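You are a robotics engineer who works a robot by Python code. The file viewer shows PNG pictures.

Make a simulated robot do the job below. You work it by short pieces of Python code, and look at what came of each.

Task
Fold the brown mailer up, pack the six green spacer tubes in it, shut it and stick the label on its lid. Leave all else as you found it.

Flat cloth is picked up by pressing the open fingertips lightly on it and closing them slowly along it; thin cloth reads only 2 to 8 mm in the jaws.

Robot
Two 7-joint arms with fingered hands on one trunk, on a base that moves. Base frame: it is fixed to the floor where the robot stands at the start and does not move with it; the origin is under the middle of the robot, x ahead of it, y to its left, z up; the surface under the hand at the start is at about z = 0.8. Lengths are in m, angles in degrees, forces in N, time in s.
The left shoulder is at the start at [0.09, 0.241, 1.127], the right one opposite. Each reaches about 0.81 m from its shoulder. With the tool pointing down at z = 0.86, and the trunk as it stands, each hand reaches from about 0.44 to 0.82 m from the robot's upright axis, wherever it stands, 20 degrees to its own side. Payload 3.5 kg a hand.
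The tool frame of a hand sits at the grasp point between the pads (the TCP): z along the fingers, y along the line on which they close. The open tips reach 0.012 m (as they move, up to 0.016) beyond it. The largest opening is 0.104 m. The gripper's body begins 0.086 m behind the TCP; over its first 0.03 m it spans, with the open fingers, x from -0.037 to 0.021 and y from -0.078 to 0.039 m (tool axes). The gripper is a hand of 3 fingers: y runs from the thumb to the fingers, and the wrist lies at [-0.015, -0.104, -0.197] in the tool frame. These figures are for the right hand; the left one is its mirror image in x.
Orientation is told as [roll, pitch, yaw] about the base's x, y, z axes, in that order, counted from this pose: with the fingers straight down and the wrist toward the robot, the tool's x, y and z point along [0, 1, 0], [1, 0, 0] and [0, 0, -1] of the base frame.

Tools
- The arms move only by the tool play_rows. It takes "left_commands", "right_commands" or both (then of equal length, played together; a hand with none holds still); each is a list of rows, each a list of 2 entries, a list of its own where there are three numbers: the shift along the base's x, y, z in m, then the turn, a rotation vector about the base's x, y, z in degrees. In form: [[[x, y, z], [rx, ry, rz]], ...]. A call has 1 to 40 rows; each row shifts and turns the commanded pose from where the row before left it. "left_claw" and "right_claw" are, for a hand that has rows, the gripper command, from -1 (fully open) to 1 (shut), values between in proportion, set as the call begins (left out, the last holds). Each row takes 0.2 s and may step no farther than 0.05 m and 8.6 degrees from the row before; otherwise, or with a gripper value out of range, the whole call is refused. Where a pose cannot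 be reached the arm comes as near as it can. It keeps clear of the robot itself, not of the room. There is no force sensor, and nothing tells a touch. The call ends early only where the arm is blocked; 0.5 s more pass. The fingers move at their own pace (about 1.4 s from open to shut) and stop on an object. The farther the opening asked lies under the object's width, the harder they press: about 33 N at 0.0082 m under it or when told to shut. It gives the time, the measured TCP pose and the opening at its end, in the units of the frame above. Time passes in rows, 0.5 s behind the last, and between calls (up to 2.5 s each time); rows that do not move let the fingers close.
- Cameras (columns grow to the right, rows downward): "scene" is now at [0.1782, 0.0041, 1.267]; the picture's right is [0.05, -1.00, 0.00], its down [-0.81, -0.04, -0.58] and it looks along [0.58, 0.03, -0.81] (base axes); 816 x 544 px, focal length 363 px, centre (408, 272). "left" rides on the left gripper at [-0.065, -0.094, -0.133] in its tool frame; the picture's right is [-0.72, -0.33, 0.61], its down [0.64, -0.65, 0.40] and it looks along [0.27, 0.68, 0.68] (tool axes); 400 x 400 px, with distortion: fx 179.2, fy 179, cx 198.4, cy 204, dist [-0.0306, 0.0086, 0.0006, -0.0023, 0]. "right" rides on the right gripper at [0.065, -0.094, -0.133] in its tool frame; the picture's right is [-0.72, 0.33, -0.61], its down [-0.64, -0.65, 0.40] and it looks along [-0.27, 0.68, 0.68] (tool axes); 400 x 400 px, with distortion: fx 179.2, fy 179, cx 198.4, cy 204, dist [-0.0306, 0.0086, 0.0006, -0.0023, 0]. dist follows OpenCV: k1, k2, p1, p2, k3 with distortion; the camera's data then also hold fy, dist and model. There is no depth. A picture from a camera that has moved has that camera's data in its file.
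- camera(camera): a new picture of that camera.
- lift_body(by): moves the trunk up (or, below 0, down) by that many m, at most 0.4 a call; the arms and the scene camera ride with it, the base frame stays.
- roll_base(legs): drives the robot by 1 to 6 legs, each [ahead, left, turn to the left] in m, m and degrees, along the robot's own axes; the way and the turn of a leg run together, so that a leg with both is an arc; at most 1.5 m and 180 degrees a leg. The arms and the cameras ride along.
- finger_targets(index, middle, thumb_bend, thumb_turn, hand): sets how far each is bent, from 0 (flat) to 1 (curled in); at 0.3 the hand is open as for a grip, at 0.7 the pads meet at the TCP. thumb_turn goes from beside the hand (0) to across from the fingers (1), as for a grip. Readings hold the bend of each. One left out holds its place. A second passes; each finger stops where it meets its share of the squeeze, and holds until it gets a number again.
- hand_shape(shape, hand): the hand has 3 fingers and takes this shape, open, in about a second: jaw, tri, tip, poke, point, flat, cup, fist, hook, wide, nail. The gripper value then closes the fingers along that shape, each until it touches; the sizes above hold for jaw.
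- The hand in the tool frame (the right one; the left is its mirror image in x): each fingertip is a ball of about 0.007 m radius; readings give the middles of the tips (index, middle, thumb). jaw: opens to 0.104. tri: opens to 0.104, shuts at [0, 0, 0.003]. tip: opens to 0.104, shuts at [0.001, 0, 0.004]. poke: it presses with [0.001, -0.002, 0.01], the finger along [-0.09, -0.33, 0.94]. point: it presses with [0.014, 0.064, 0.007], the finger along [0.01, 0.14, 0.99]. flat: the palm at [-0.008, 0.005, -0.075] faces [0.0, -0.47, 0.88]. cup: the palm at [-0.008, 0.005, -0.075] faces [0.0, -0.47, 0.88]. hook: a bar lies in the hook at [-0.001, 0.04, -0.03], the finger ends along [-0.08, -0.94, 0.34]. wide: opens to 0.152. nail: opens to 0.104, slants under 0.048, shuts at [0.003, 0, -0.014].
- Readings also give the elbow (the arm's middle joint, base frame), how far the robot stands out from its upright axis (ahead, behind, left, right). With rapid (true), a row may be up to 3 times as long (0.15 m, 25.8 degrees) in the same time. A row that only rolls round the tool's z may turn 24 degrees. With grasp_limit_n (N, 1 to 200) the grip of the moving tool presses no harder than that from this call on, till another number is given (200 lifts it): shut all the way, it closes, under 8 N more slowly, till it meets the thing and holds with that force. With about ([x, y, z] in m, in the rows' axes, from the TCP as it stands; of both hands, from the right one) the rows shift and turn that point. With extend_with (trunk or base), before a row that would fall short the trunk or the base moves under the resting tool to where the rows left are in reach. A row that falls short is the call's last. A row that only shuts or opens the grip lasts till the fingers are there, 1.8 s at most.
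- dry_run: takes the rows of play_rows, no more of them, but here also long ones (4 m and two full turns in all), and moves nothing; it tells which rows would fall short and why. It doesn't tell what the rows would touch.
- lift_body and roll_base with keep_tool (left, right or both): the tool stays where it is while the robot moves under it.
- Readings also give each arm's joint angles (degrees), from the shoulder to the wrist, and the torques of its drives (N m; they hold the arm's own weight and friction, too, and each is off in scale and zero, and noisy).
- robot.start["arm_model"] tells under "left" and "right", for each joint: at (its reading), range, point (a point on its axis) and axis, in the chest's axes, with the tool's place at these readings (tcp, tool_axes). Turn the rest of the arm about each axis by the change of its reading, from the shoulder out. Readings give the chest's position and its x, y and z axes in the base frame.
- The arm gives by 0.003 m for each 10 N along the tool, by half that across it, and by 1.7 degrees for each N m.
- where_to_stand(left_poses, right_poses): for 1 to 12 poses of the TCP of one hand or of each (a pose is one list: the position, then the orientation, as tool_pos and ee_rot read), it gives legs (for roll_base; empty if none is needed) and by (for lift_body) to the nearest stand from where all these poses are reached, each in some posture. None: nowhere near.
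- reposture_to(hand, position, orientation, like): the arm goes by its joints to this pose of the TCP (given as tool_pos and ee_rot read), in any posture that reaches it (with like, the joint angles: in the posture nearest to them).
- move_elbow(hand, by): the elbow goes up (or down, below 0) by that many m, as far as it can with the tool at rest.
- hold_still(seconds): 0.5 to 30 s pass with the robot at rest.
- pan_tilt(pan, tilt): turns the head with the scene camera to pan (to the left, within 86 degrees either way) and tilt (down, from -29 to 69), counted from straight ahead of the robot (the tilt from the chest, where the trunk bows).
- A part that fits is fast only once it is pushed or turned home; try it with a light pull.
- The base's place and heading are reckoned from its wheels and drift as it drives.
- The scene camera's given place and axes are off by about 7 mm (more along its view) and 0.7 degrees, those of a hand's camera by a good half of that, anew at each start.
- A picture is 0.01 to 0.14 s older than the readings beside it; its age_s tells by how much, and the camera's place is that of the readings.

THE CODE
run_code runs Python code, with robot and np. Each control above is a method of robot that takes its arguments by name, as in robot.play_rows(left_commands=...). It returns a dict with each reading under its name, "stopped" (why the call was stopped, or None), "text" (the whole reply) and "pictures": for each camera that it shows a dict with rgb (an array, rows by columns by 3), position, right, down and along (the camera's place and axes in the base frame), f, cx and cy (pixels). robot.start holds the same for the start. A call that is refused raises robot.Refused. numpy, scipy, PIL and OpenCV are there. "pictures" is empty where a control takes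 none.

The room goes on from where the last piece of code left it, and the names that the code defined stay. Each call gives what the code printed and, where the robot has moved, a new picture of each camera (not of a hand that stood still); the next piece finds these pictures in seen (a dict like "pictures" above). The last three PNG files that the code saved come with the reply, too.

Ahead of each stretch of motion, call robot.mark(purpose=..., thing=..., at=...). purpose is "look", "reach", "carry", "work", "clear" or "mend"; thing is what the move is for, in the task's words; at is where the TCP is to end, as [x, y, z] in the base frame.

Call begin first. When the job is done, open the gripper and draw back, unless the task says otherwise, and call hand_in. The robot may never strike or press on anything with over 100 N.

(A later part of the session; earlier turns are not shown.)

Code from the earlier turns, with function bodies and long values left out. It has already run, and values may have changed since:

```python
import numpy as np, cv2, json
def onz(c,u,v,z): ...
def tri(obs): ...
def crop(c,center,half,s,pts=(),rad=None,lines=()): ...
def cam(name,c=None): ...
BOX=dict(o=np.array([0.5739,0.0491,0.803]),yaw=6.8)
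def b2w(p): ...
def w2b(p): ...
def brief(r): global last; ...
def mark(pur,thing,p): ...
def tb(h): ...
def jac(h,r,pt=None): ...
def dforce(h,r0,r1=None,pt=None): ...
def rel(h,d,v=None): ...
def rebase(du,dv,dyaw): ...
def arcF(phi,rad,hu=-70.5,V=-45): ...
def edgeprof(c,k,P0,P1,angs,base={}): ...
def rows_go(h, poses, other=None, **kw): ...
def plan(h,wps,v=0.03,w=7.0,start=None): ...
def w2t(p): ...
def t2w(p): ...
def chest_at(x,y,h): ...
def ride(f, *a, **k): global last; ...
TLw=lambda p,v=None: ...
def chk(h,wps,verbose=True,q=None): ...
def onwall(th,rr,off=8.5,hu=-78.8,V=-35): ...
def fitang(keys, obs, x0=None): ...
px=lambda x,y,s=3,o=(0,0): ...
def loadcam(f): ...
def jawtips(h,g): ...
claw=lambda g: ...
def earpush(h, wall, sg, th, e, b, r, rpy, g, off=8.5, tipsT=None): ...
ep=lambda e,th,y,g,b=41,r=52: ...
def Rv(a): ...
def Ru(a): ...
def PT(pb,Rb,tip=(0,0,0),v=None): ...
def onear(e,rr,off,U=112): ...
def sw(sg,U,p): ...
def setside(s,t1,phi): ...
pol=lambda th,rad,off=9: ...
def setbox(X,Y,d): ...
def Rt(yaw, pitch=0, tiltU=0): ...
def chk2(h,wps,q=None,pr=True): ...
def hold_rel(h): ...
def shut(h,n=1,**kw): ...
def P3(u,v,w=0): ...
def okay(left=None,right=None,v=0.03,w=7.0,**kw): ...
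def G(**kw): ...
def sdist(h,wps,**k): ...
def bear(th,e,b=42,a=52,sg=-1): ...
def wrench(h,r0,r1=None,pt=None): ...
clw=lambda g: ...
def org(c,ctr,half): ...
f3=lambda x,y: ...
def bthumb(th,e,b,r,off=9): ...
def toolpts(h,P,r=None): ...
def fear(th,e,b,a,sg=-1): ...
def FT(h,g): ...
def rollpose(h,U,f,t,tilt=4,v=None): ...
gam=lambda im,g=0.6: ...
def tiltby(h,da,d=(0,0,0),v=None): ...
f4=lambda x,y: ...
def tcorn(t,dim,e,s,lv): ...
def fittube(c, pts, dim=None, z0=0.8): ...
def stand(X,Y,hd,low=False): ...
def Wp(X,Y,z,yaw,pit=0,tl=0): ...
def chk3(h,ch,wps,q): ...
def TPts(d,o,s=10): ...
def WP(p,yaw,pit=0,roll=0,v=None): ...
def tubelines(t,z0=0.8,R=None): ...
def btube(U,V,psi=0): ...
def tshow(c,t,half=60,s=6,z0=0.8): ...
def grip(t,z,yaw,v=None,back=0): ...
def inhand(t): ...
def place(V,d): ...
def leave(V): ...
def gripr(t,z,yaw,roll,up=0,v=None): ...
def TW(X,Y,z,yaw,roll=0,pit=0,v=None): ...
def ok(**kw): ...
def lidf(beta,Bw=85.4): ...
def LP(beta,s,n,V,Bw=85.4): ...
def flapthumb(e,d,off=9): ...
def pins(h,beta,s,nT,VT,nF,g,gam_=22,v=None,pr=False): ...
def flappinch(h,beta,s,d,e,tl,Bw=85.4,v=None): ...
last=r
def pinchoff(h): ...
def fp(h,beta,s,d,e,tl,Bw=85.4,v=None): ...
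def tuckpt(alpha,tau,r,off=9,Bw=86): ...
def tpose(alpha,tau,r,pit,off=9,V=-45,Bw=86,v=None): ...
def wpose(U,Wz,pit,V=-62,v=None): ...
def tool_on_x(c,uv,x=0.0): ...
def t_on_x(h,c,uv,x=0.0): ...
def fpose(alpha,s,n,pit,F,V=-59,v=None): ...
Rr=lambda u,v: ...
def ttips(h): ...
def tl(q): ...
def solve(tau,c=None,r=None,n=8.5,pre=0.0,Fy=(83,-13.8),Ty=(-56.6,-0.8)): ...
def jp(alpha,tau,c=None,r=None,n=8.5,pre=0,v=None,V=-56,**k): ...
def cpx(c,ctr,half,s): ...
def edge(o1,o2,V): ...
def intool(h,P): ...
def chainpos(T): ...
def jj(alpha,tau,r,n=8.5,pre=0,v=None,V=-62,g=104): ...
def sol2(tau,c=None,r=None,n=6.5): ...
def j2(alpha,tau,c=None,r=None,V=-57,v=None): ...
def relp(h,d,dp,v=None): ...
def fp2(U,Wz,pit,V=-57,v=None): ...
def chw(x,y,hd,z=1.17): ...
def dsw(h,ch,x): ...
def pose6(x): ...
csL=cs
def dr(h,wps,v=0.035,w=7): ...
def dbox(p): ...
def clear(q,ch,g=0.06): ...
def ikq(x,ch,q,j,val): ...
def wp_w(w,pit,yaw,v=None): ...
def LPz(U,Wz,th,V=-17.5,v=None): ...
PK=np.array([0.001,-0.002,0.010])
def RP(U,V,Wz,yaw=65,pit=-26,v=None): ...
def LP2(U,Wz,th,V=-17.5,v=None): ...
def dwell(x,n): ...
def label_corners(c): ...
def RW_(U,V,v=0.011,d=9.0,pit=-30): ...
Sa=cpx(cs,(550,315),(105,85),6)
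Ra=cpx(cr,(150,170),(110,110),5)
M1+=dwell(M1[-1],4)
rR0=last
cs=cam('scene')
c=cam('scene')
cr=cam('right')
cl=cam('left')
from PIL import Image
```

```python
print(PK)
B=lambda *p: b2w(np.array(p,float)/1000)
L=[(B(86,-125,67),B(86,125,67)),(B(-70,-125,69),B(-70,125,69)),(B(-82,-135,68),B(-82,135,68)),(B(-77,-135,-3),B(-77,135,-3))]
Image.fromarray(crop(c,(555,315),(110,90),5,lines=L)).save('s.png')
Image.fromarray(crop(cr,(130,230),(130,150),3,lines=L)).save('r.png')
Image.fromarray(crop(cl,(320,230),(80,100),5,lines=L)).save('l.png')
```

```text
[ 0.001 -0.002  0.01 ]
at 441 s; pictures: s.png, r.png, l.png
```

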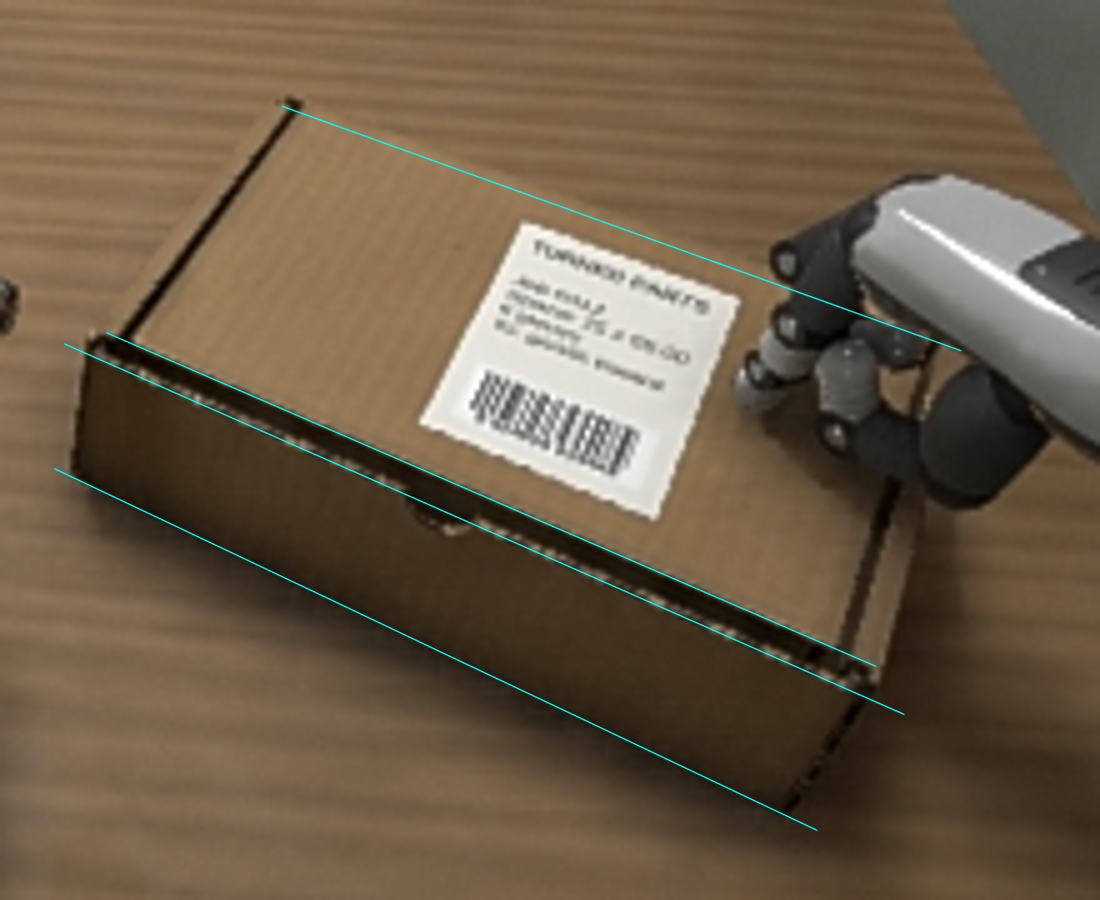

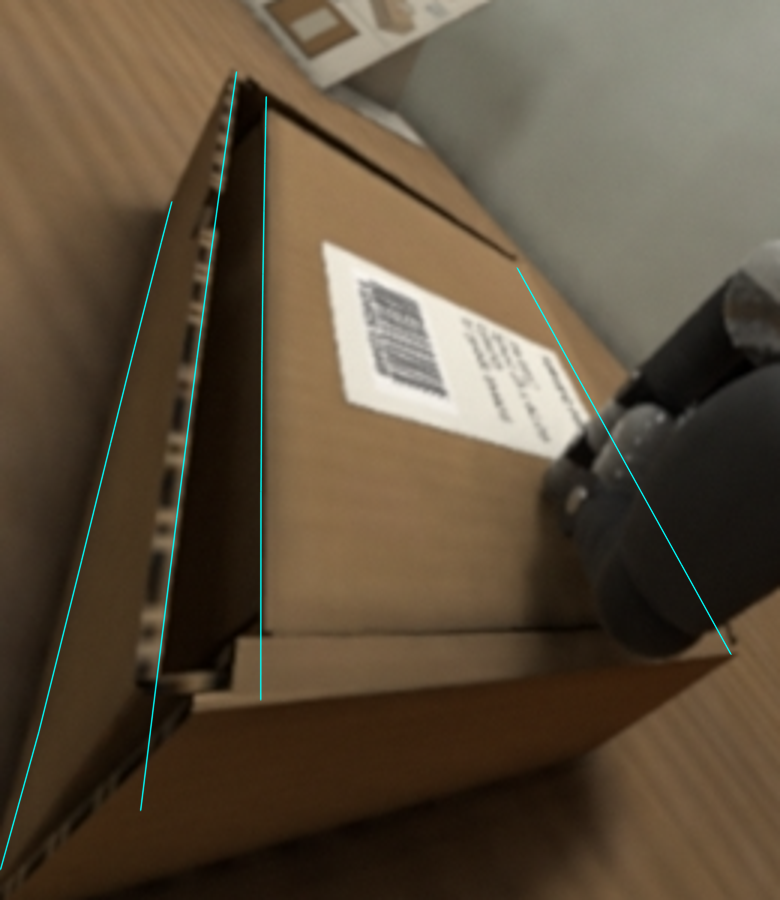

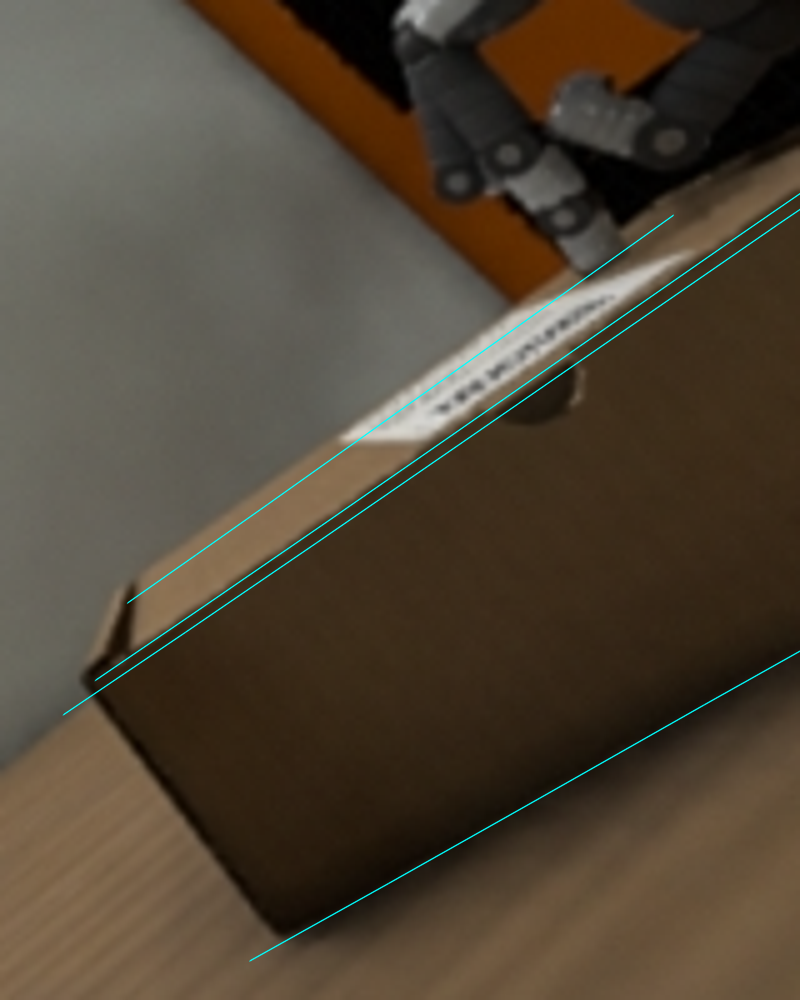

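```python
for yaw in (58,45,35,25,15):
  for pit in (-22,-28,-34,-40):
    print(yaw,pit,ok(right=[RP(18,-72,80,yaw=58,pit=-28,v=0.01),RP(101,-72,82,yaw=yaw,pit=pit),RP(101,-72,58,yaw=yaw,pit=pit)]))
print(ttips('left'))
for th in (40,50,55):
    print(th,ok(left=[LPz(-125,52,th,V=-60),LPz(-104,50,th,V=-60)]))
```

```text
58 -22 (True, '')
58 -28 (True, '')
58 -34 (True, '')
58 -40 (True, '')
45 -22 (True, '')
45 -28 (True, '')
45 -34 (True, '')
45 -40 (True, '')
35 -22 (True, '')
35 -28 (True, '')
35 -34 (True, '')
35 -40 (True, '')
25 -22 (True, '')
25 -28 (True, '')
25 -34 (True, '')
25 -40 (True, '')
15 -22 (True, '')
15 -28 (True, '')
15 -34 (True, '')
15 -40 (True, '')
[[ -6.4  19.7   3.9]
 [ 11.1  20.3   3.3]
 [ -0.2 -20.4   3.7]]
40 (True, '')
50 (True, '')
55 (True, '')
at 441 s; pictures: scene
```

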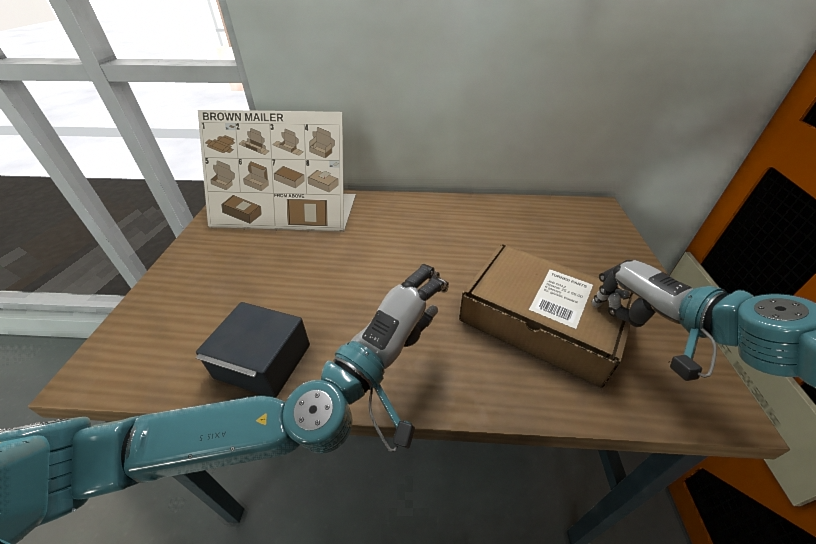

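```python
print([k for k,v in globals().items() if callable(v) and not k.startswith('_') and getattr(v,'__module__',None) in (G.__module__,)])
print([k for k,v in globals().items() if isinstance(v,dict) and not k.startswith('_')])
print(dr('right',[RP(18,-72,80,yaw=58,pit=-28,v=0.01),RP(101,-72,82,yaw=40,pit=-24),RP(101,-72,58,yaw=40,pit=-24)])['text'])
ch=np.array(last['chest_position']) if 'chest_position' in last else None
print(last.keys())
for nm,x in (('now',RP(18,-72,60,58,-28)),('a',RP(101,-72,58,40,-24)),('b',RP(101,-72,58,30,-24)),('c',RP(101,-72,58,58,-28))):
    w=x[0]+x[1]@np.array([-0.015,-0.104,-0.197]);print(nm,w.round(3))
```

```text
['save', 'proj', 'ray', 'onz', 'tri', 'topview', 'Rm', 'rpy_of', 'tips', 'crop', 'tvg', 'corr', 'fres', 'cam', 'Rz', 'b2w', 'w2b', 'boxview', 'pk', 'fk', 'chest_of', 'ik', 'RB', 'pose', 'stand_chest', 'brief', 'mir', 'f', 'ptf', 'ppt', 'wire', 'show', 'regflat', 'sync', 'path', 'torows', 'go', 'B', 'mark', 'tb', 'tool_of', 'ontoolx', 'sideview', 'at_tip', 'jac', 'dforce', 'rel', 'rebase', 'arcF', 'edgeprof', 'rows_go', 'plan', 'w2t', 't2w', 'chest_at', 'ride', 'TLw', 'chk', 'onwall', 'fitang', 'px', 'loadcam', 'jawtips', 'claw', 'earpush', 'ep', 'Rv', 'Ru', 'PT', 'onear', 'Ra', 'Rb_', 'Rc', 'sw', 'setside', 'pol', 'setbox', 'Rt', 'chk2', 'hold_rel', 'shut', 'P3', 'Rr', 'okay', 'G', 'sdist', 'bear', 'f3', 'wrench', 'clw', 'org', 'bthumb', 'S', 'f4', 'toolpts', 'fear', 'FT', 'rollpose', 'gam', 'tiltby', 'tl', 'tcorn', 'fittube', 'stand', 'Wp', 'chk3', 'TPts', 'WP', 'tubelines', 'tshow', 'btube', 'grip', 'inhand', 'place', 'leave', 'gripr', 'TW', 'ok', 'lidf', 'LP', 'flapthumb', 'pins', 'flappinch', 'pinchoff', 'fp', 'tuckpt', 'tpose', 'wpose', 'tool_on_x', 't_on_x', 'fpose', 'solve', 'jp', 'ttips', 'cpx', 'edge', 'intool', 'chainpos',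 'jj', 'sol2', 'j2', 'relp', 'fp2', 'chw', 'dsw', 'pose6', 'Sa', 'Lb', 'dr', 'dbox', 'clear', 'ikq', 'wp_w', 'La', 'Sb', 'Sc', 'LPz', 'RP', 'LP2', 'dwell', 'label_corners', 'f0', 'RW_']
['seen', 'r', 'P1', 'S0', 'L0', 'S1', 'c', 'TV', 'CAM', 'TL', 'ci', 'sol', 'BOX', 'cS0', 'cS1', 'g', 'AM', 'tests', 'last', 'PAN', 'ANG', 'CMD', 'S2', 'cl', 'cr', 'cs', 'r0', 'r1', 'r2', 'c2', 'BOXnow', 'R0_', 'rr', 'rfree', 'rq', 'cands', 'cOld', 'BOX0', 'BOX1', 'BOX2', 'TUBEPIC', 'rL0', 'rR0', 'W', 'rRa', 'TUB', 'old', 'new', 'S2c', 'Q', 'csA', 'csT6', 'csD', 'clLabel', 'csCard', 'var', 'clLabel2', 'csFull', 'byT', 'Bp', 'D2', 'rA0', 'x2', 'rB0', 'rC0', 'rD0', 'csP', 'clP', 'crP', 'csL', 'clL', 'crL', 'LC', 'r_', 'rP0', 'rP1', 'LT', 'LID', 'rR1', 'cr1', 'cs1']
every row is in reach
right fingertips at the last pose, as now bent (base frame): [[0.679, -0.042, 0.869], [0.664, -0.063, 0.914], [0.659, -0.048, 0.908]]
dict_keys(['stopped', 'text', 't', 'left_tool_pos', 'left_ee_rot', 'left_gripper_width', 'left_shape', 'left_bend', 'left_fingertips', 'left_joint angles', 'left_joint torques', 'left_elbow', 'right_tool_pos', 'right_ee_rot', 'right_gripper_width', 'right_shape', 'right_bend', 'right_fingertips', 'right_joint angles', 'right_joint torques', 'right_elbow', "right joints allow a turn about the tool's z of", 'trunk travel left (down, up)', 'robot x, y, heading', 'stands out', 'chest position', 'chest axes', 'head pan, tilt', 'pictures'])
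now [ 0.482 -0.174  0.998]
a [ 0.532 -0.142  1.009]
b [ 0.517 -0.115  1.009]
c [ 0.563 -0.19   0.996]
at 441 s; pictures: scene
```

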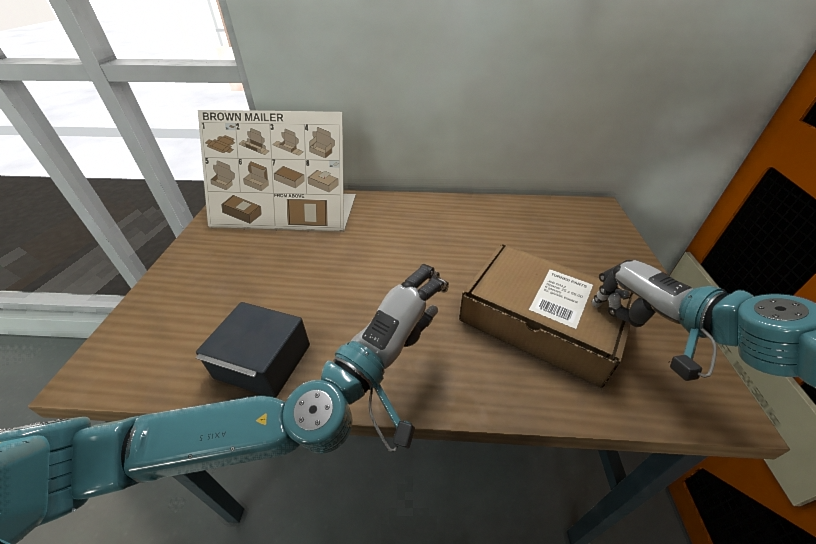

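```python
print(w2t(np.array(last['right_elbow'])), w2t(np.array([0.482,-0.174,0.998])), w2t(np.array([0.532,-0.142,1.009])))
```

```text
[-0.20609048  0.05155779  0.3152    ] [0.03691797 0.12388783 0.198     ] [0.0944879  0.13836895 0.209     ]
at 441 s; pictures: none, as the robot has not moved
```

```python
Rw=[RP(18,-72,80,yaw=58,pit=-28,v=0.01),RP(96,-62,84,yaw=40,pit=-18,v=0.02),RP(103,-60,76,yaw=40,pit=-17,v=0.01),RP(103,-60,56,yaw=40,pit=-17,v=0.008)]
Lw=[LPz(-128,56,48,V=-45,v=0.03),LPz(-116,50,50,V=-55,v=0.008)]
print(ok(left=Lw,right=Rw))
mark('mend','brown mailer: square its leaning front and back walls',Rw[-1][0])
rS0=G(left=Lw,right=Rw)
print(tb('left'),tb('right'))
c=cam('scene'); cr=cam('right'); cl=cam('left')
Image.fromarray(crop(c,(555,315),(110,90),5,lines=L)).save('s.png')
Image.fromarray(crop(cr,(200,200),(200,200),2,lines=L)).save('r.png')
Image.fromarray(crop(cl,(200,200),(200,200),2,lines=L)).save('l.png')
```

```text
(True, '')
t 444.3 stopped None
  left pos [0.4695, 0.017, 0.853] box [-117.3  -54.9   50. ] rot [-0.5, -40.2, -12.0] w 0.0218 wide [0.6, 0.6, 0.62, 1.0] q [33.8, 7.7, -63.5, 99.9, -40.5, -60.3, 66.6] elb [0.1494, 0.3261, 0.898]
  right pos [0.6846, -0.0328, 0.8713] box [103.4 -61.2  68.3] rot [-0.1, -17.1, 28.7] w 0.0 poke [0.71, 0.93, 1.0, 1.0] q [101.9, 8.0, -143.3, 44.6, 7.2, 7.0, 123.8] elb [0.3137, -0.1933, 1.1573]
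  err left [-1.3  0.1  0. ] [-0.4 -0.1 -0. ]
  err right [0.6 0.2 2.2] [-0.  -0.1  0.1]
[[ -99.8  -61.5   59.8]
 [ -99.5  -44.    60.5]
 [-130.5  -55.    34. ]] [[102.9 -58.4  65.3]
 [ 96.5 -78.4 112.3]
 [ 87.5 -66.4 106.4]]
at 444 s; pictures: scene, right, left, s.png, r.png, l.png
```

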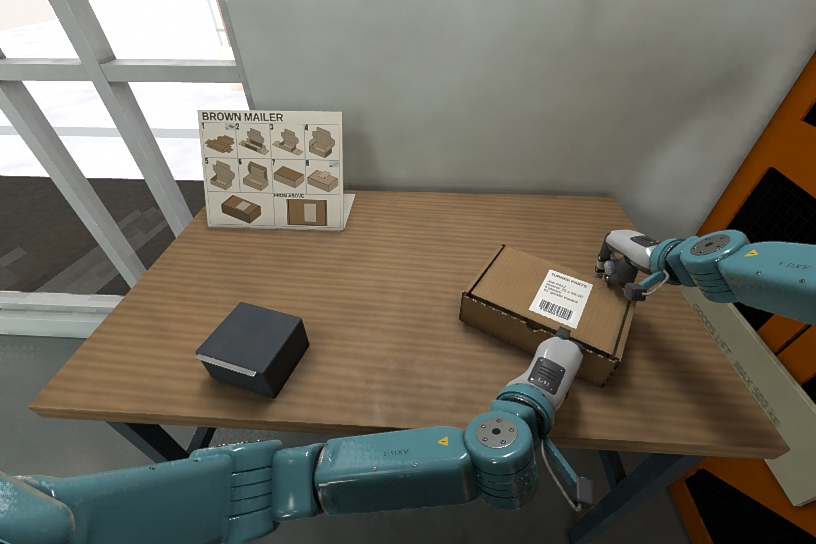

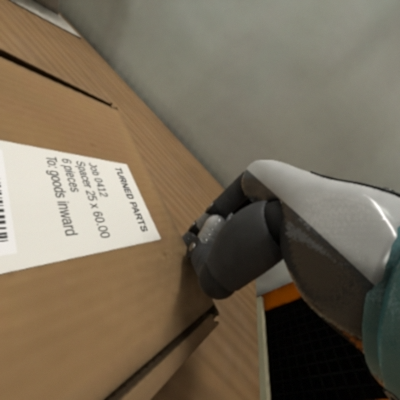

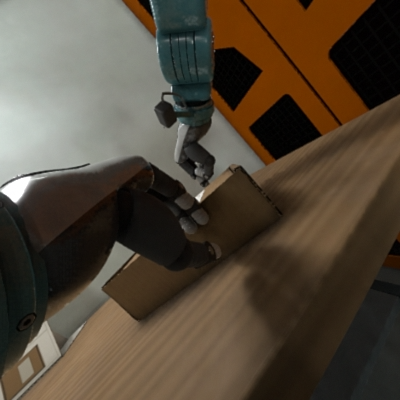

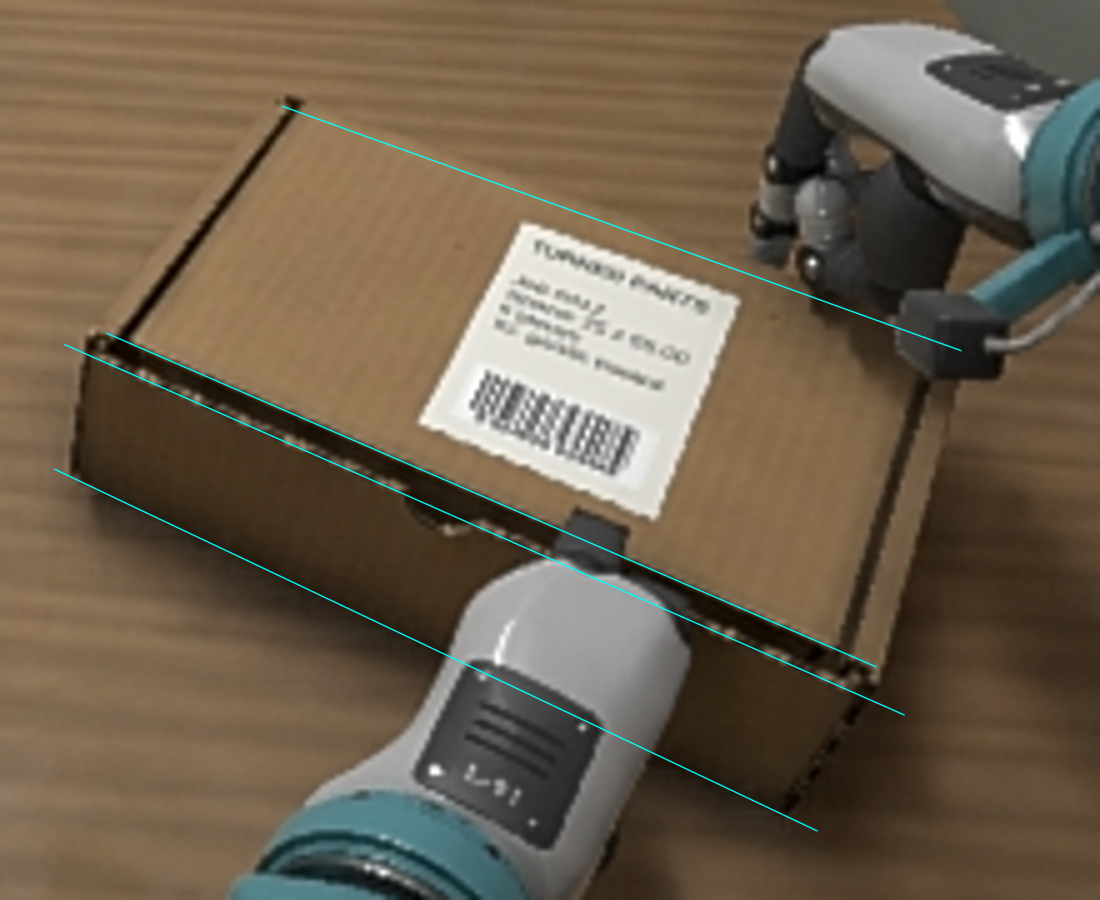

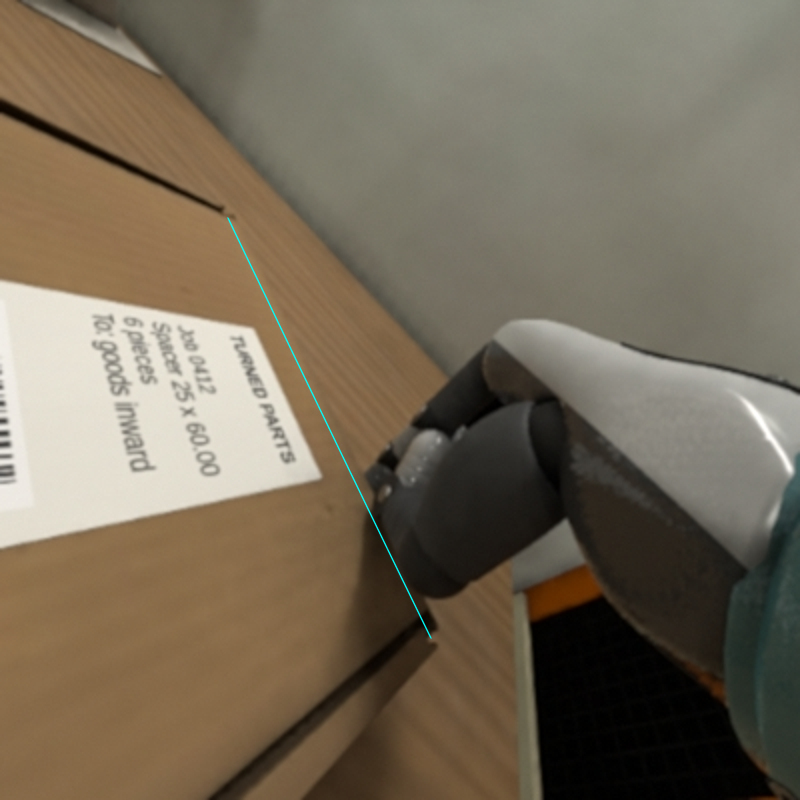

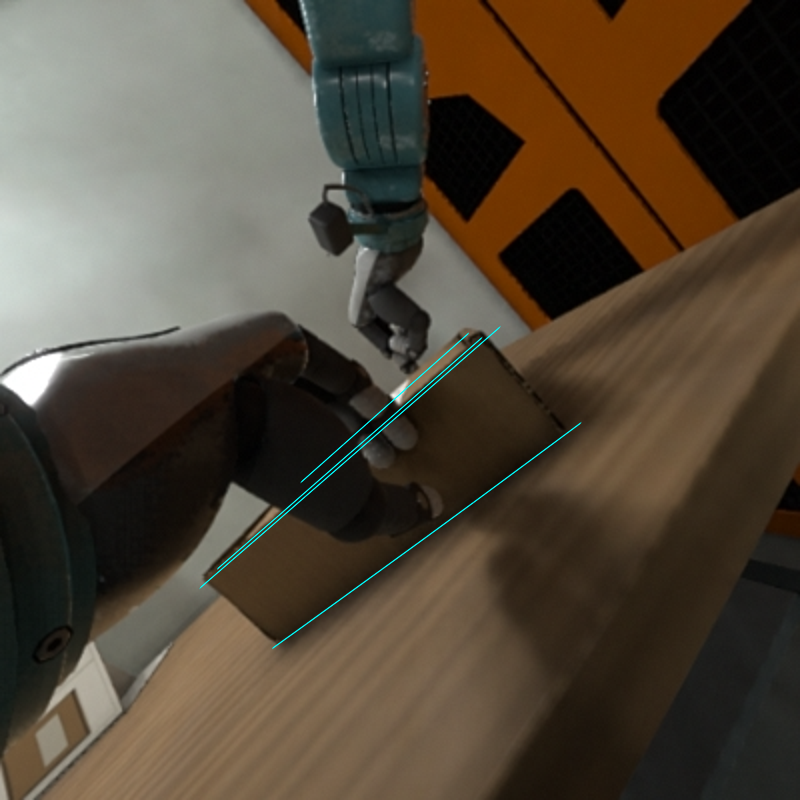

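```python
Rw=[RP(98,-60,51,yaw=40,pit=-17,v=0.005),RP(86,-60,51,yaw=40,pit=-17,v=0.003)]
Lw=[LPz(-108,50,50,V=-55,v=0.004),LPz(-103.5,50,50,V=-55,v=0.0012)]
mark('mend','brown mailer: squeeze front and back wall upright',Rw[-1][0])
rS1=G(left=Lw,right=Rw)
print(tb('left'),tb('right'))
print(dforce('left',rS0),dforce('right',rS0))
c=cam('scene'); cr=cam('right'); cl=cam('left')
Image.fromarray(crop(c,(555,315),(110,90),5,lines=L)).save('s.png')
Image.fromarray(crop(cr,(200,200),(200,200),2,lines=L)).save('r.png')
Image.fromarray(crop(cl,(200,230),(110,110),4,lines=L)).save('l.png')
```

```text
t 446.0 stopped None
  left pos [0.4815, 0.0144, 0.8535] box [-105.   -55.1   50.5] rot [-0.5, -40.4, -12.0] w 0.023 wide [0.6, 0.61, 0.62, 1.0] q [34.9, 6.9, -62.8, 97.6, -40.1, -59.0, 66.9] elb [0.1547, 0.3199, 0.8999]
  right pos [0.6695, -0.0298, 0.867] box [ 88.  -61.2  64. ] rot [-0.2, -16.9, 28.4] w 0.0 poke [0.7, 0.93, 1.0, 1.0] q [104.2, 10.0, -143.1, 52.6, 7.3, 1.9, 123.2] elb [0.3159, -0.2051, 1.1719]
  err left [-1.5 -0.1  0.5] [-0.5 -0.3 -0. ]
  err right [2.2 0.2 2.9] [-0.2 -0.  -0.3]
[[ -87.6  -61.7   60.3]
 [ -88.4  -44.2   60.3]
 [-118.1  -55.2   34.5]] [[ 89.6 -57.6  60.8]
 [ 81.1 -78.2 108. ]
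 [ 72.2 -66.2 102.2]]
[ 5.2 -0.6 -2.7] [-10.   -1.9   0.2]
at 446 s; pictures: scene, right, left, s.png, r.png, l.png
```

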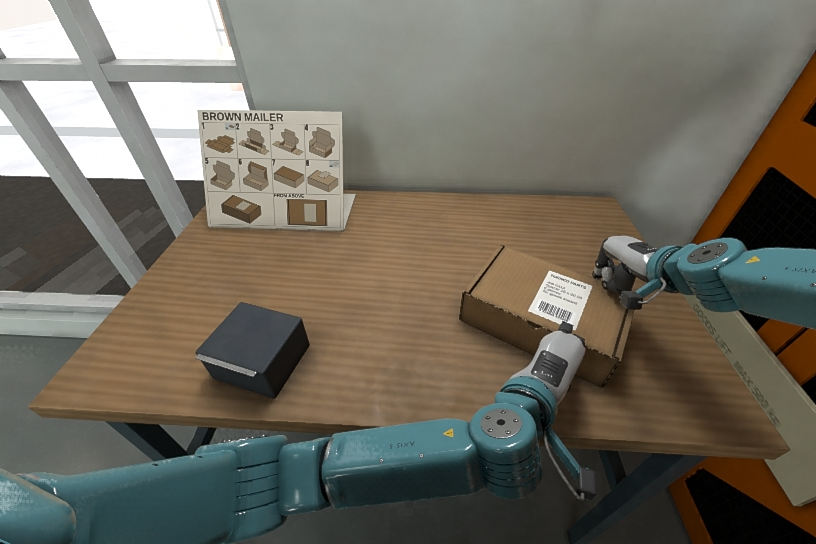

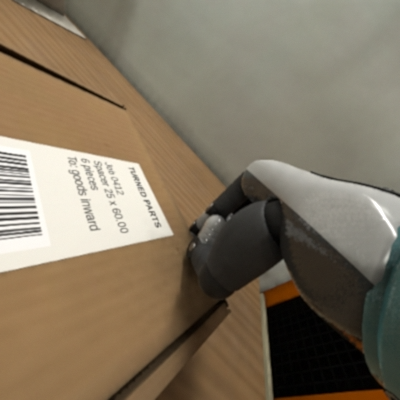

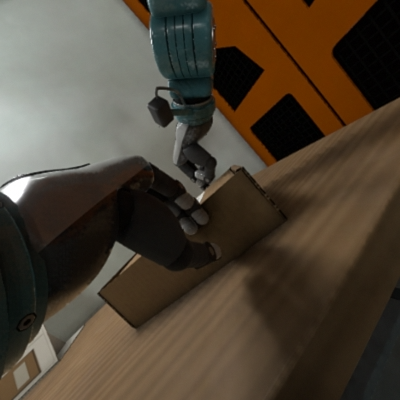

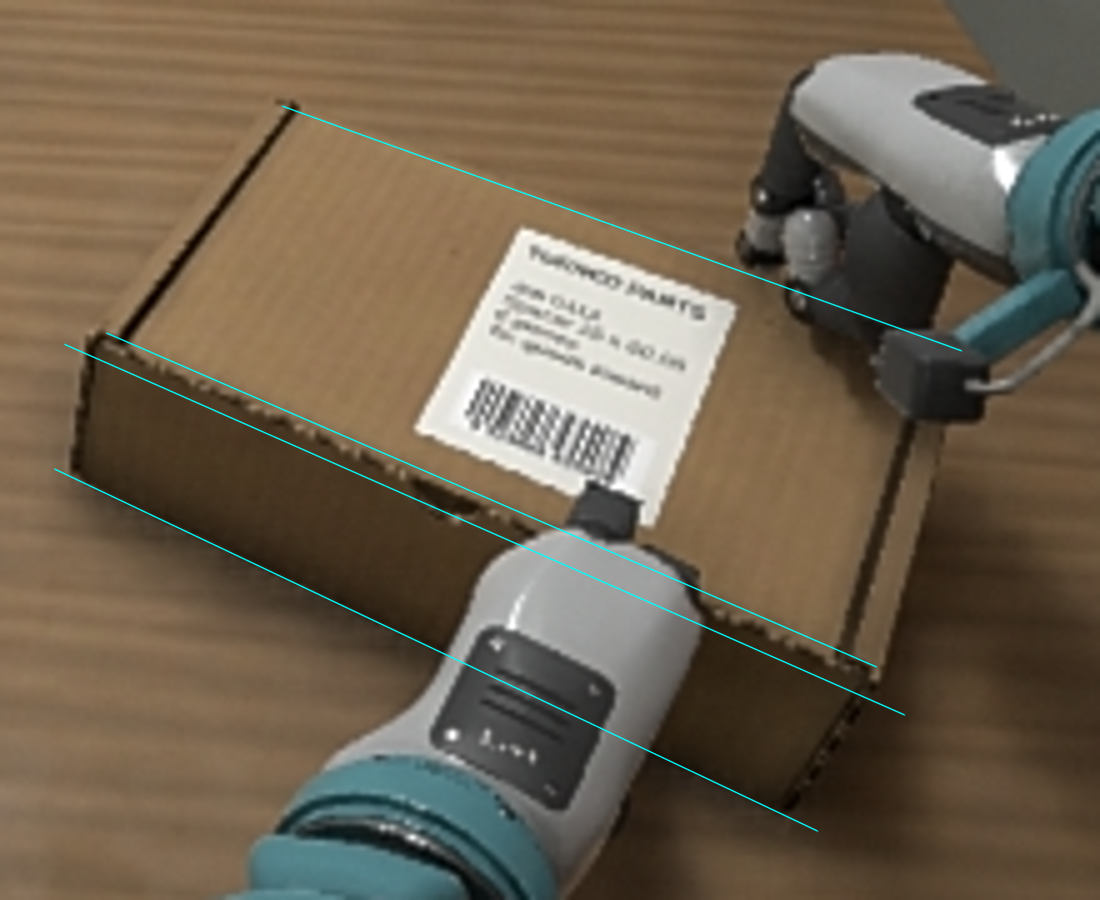

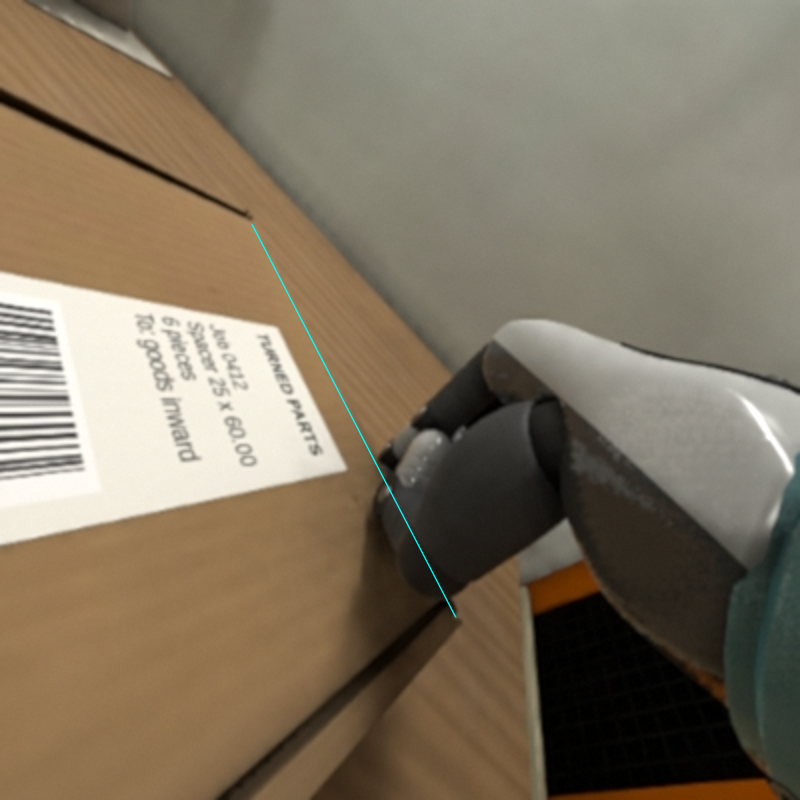

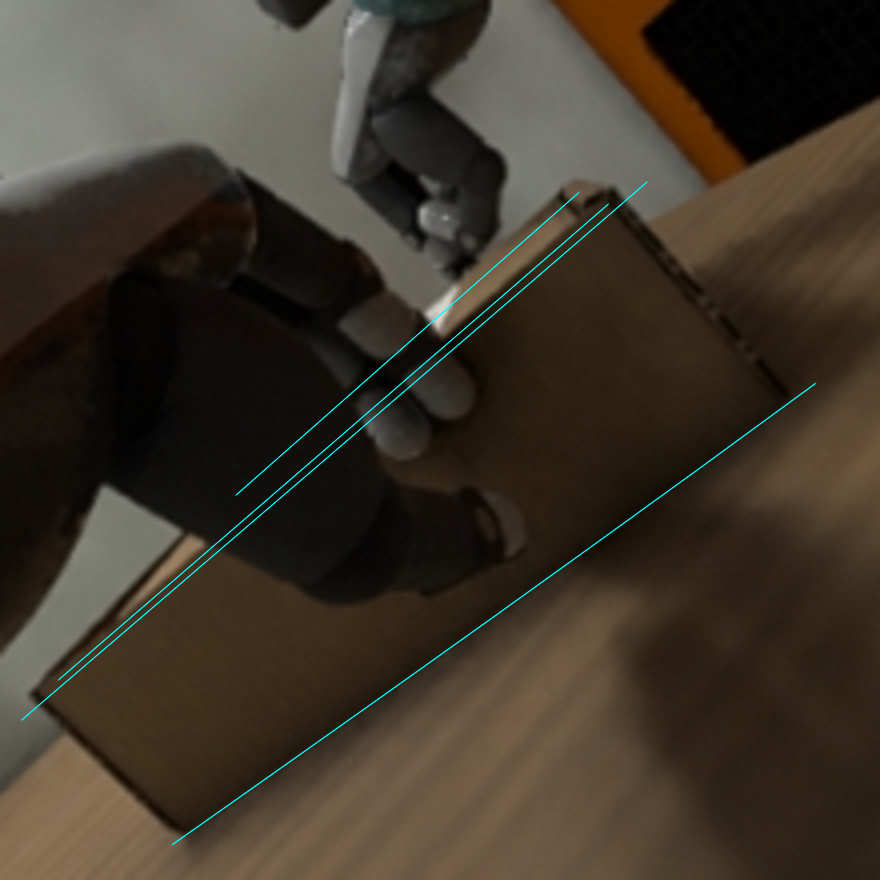

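```python
Rw=[RP(99,-60,53,yaw=40,pit=-17,v=0.005),RP(102,-64,90,yaw=40,pit=-19,v=0.015)]
Lw=[LPz(-112,50,50,V=-55,v=0.004),LPz(-155,72,48,V=-30,v=0.02)]
mark('clear','brown mailer',Rw[-1][0])
rS2=G(left=Lw,right=Rw)
c=cam('scene'); cr=cam('right'); cl=cam('left')
Image.fromarray(crop(c,(555,315),(110,90),5)).save('s.png')
Image.fromarray(crop(cr,(200,200),(200,200),2,lines=L)).save('r.png')
Image.fromarray(crop(cl,(220,230),(110,110),4,lines=L)).save('l.png')
```

```text
t 447.7 stopped None
  left pos [0.4359, 0.0505, 0.8746] box [-156.8  -28.7   71.6] rot [-0.2, -41.9, -12.3] w 0.023 wide [0.6, 0.6, 0.61, 1.0] q [29.8, 14.7, -63.8, 112.9, -41.6, -63.9, 64.3] elb [0.1312, 0.3632, 0.892]
  right pos [0.6827, -0.0347, 0.9045] box [101.9 -63.4 101.5] rot [0.1, -19.1, 28.6] w 0.0 poke [0.71, 0.93, 1.0, 1.0] q [107.4, 11.2, -142.6, 52.8, 7.9, 3.9, 122.9] elb [0.3138, -0.2101, 1.187]
  err left [-1.8  1.3 -0.4] [-0.1  0.1 -0.1]
  err right [0.3 2.2 1.4] [ 0.1 -0.   0. ]
at 448 s; pictures: scene, right, left, s.png, r.png, l.png
```

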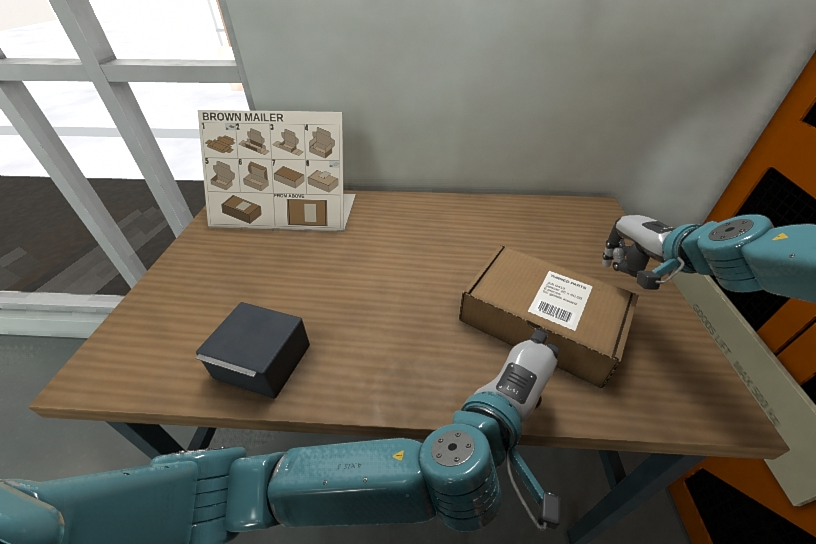

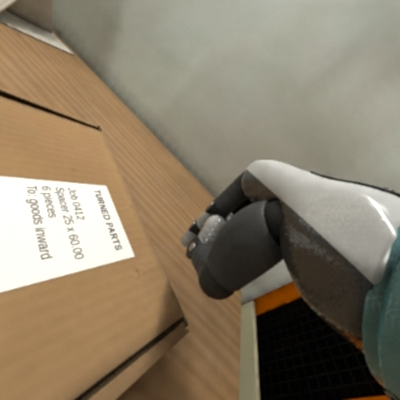

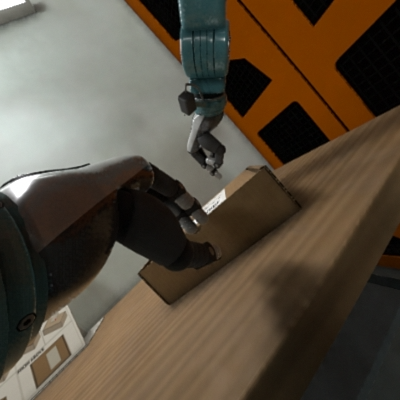

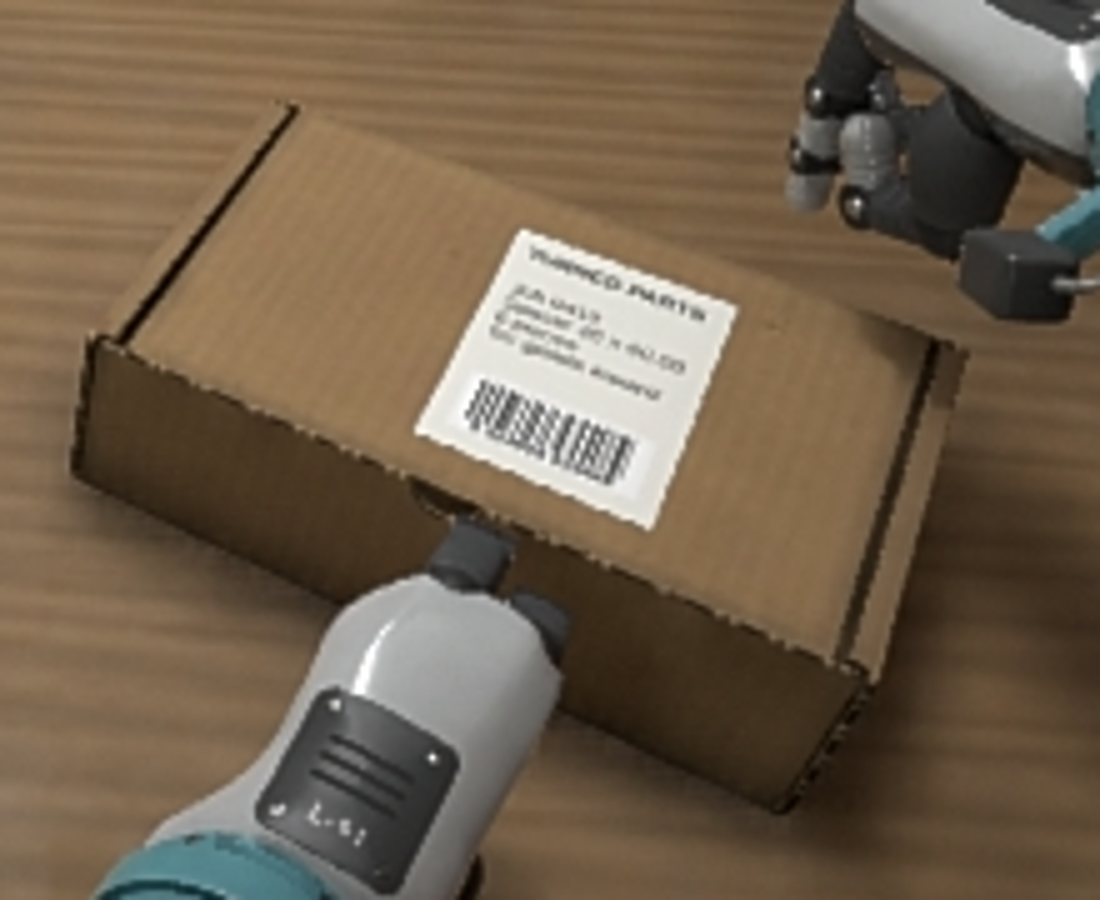

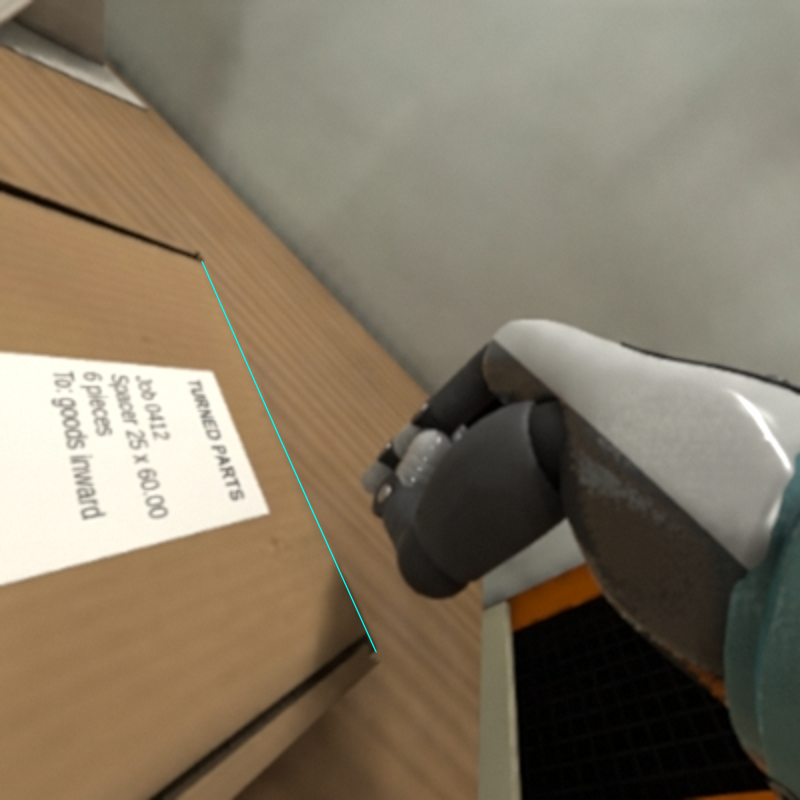

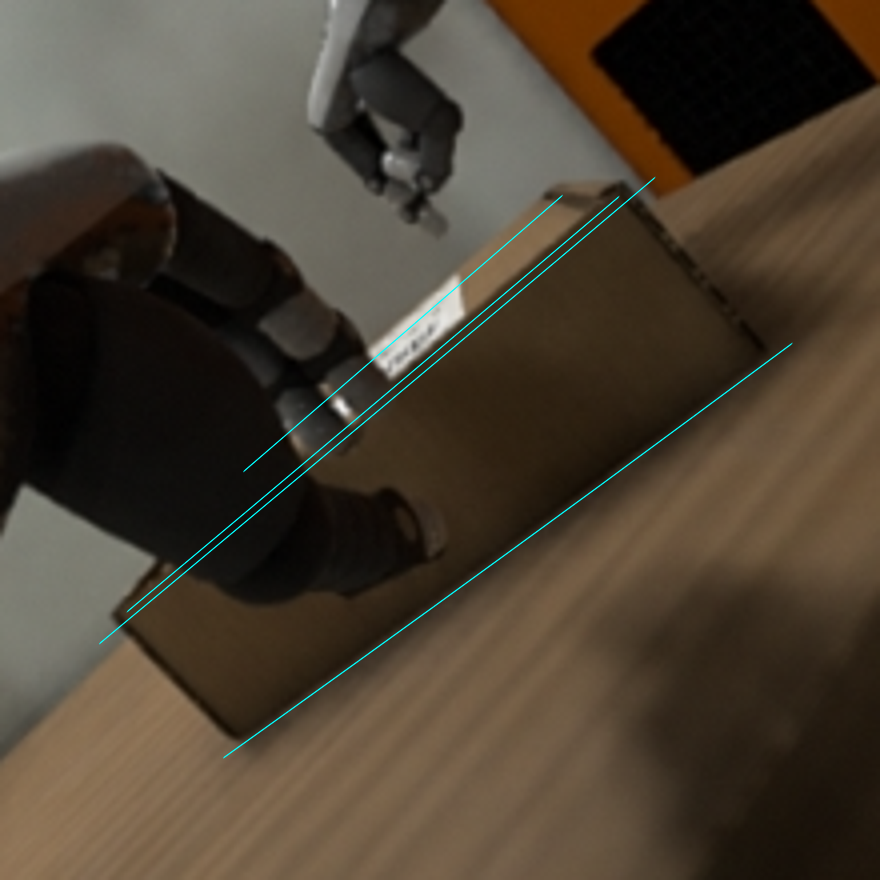

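```python
Rw=[RP(70,-100,135,yaw=42,pit=-22,v=0.03),RP(-60,-215,175,yaw=42,pit=-28,v=0.04)]
Lw=[LPz(-200,165,44,V=125,v=0.04)]
print(ok(left=Lw,right=Rw))
mark('clear','brown mailer',Rw[-1][0])
G(left=Lw,right=Rw,left_claw=-0.6,right_claw=-1)
print(last['right_shape'],last['right_gripper_width'],last['left_gripper_width'])
if last['right_gripper_width']<0.05:
    brief(robot.hand_shape(shape='jaw',hand='right'))
c=cam('scene'); cr=cam('right'); cl=cam('left')
Image.fromarray(crop(c,(555,315),(110,90),5)).save('s.png')
Image.fromarray(crop(cr,(200,200),(200,200),2)).save('r.png')
Image.fromarray(crop(cl,(200,200),(200,200),2)).save('l.png')
```

```text
(True, '')
t 449.6 stopped None
  left pos [0.4247, 0.2117, 0.9682] box [-199.7  127.1  165.2] rot [-0.3, -45.6, -12.3] w 0.1159 wide [0.26, 0.25, 0.03, 0.98] q [28.6, 47.4, -48.5, 141.6, -22.8, -62.2, 65.0] elb [0.1061, 0.5176, 0.9635]
  right pos [0.4912, -0.1514, 0.99] box [ -62.7 -215.7  187. ] rot [0.1, -28.1, 30.5] w 0.0 poke [0.71, 0.93, 1.0, 1.0] q [135.0, 62.3, -144.0, 119.9, 3.6, -16.6, 98.3] elb [0.1521, -0.4289, 1.2346]
  err left [0.3 2.1 0.2] [-0.1  0.4 -0.2]
  err right [-1.2  2.   2.2] [ 0.1 -0.  -0.1]
poke 0.0 0.1159
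t 450.5 stopped None
  left pos [0.4247, 0.2116, 0.9678] box [-199.7  127.   164.8] rot [-0.2, -45.7, -12.4] w 0.1159 wide [0.26, 0.25, 0.03, 0.98] q [28.5, 47.3, -48.6, 141.6, -22.9, -62.3, 65.0] elb [0.1049, 0.5184, 0.9623]
  right pos [0.4916, -0.1518, 0.9904] box [ -62.2 -216.   187.4] rot [0.2, -27.9, 30.4] w 0.0964 jaw [0.33, 0.34, 0.33, 0.97] q [135.3, 62.2, -144.4, 119.7, 3.9, -16.3, 98.2] elb [0.1532, -0.4294, 1.2356]
at 451 s; pictures: scene, right, left, s.png, r.png, l.png
```

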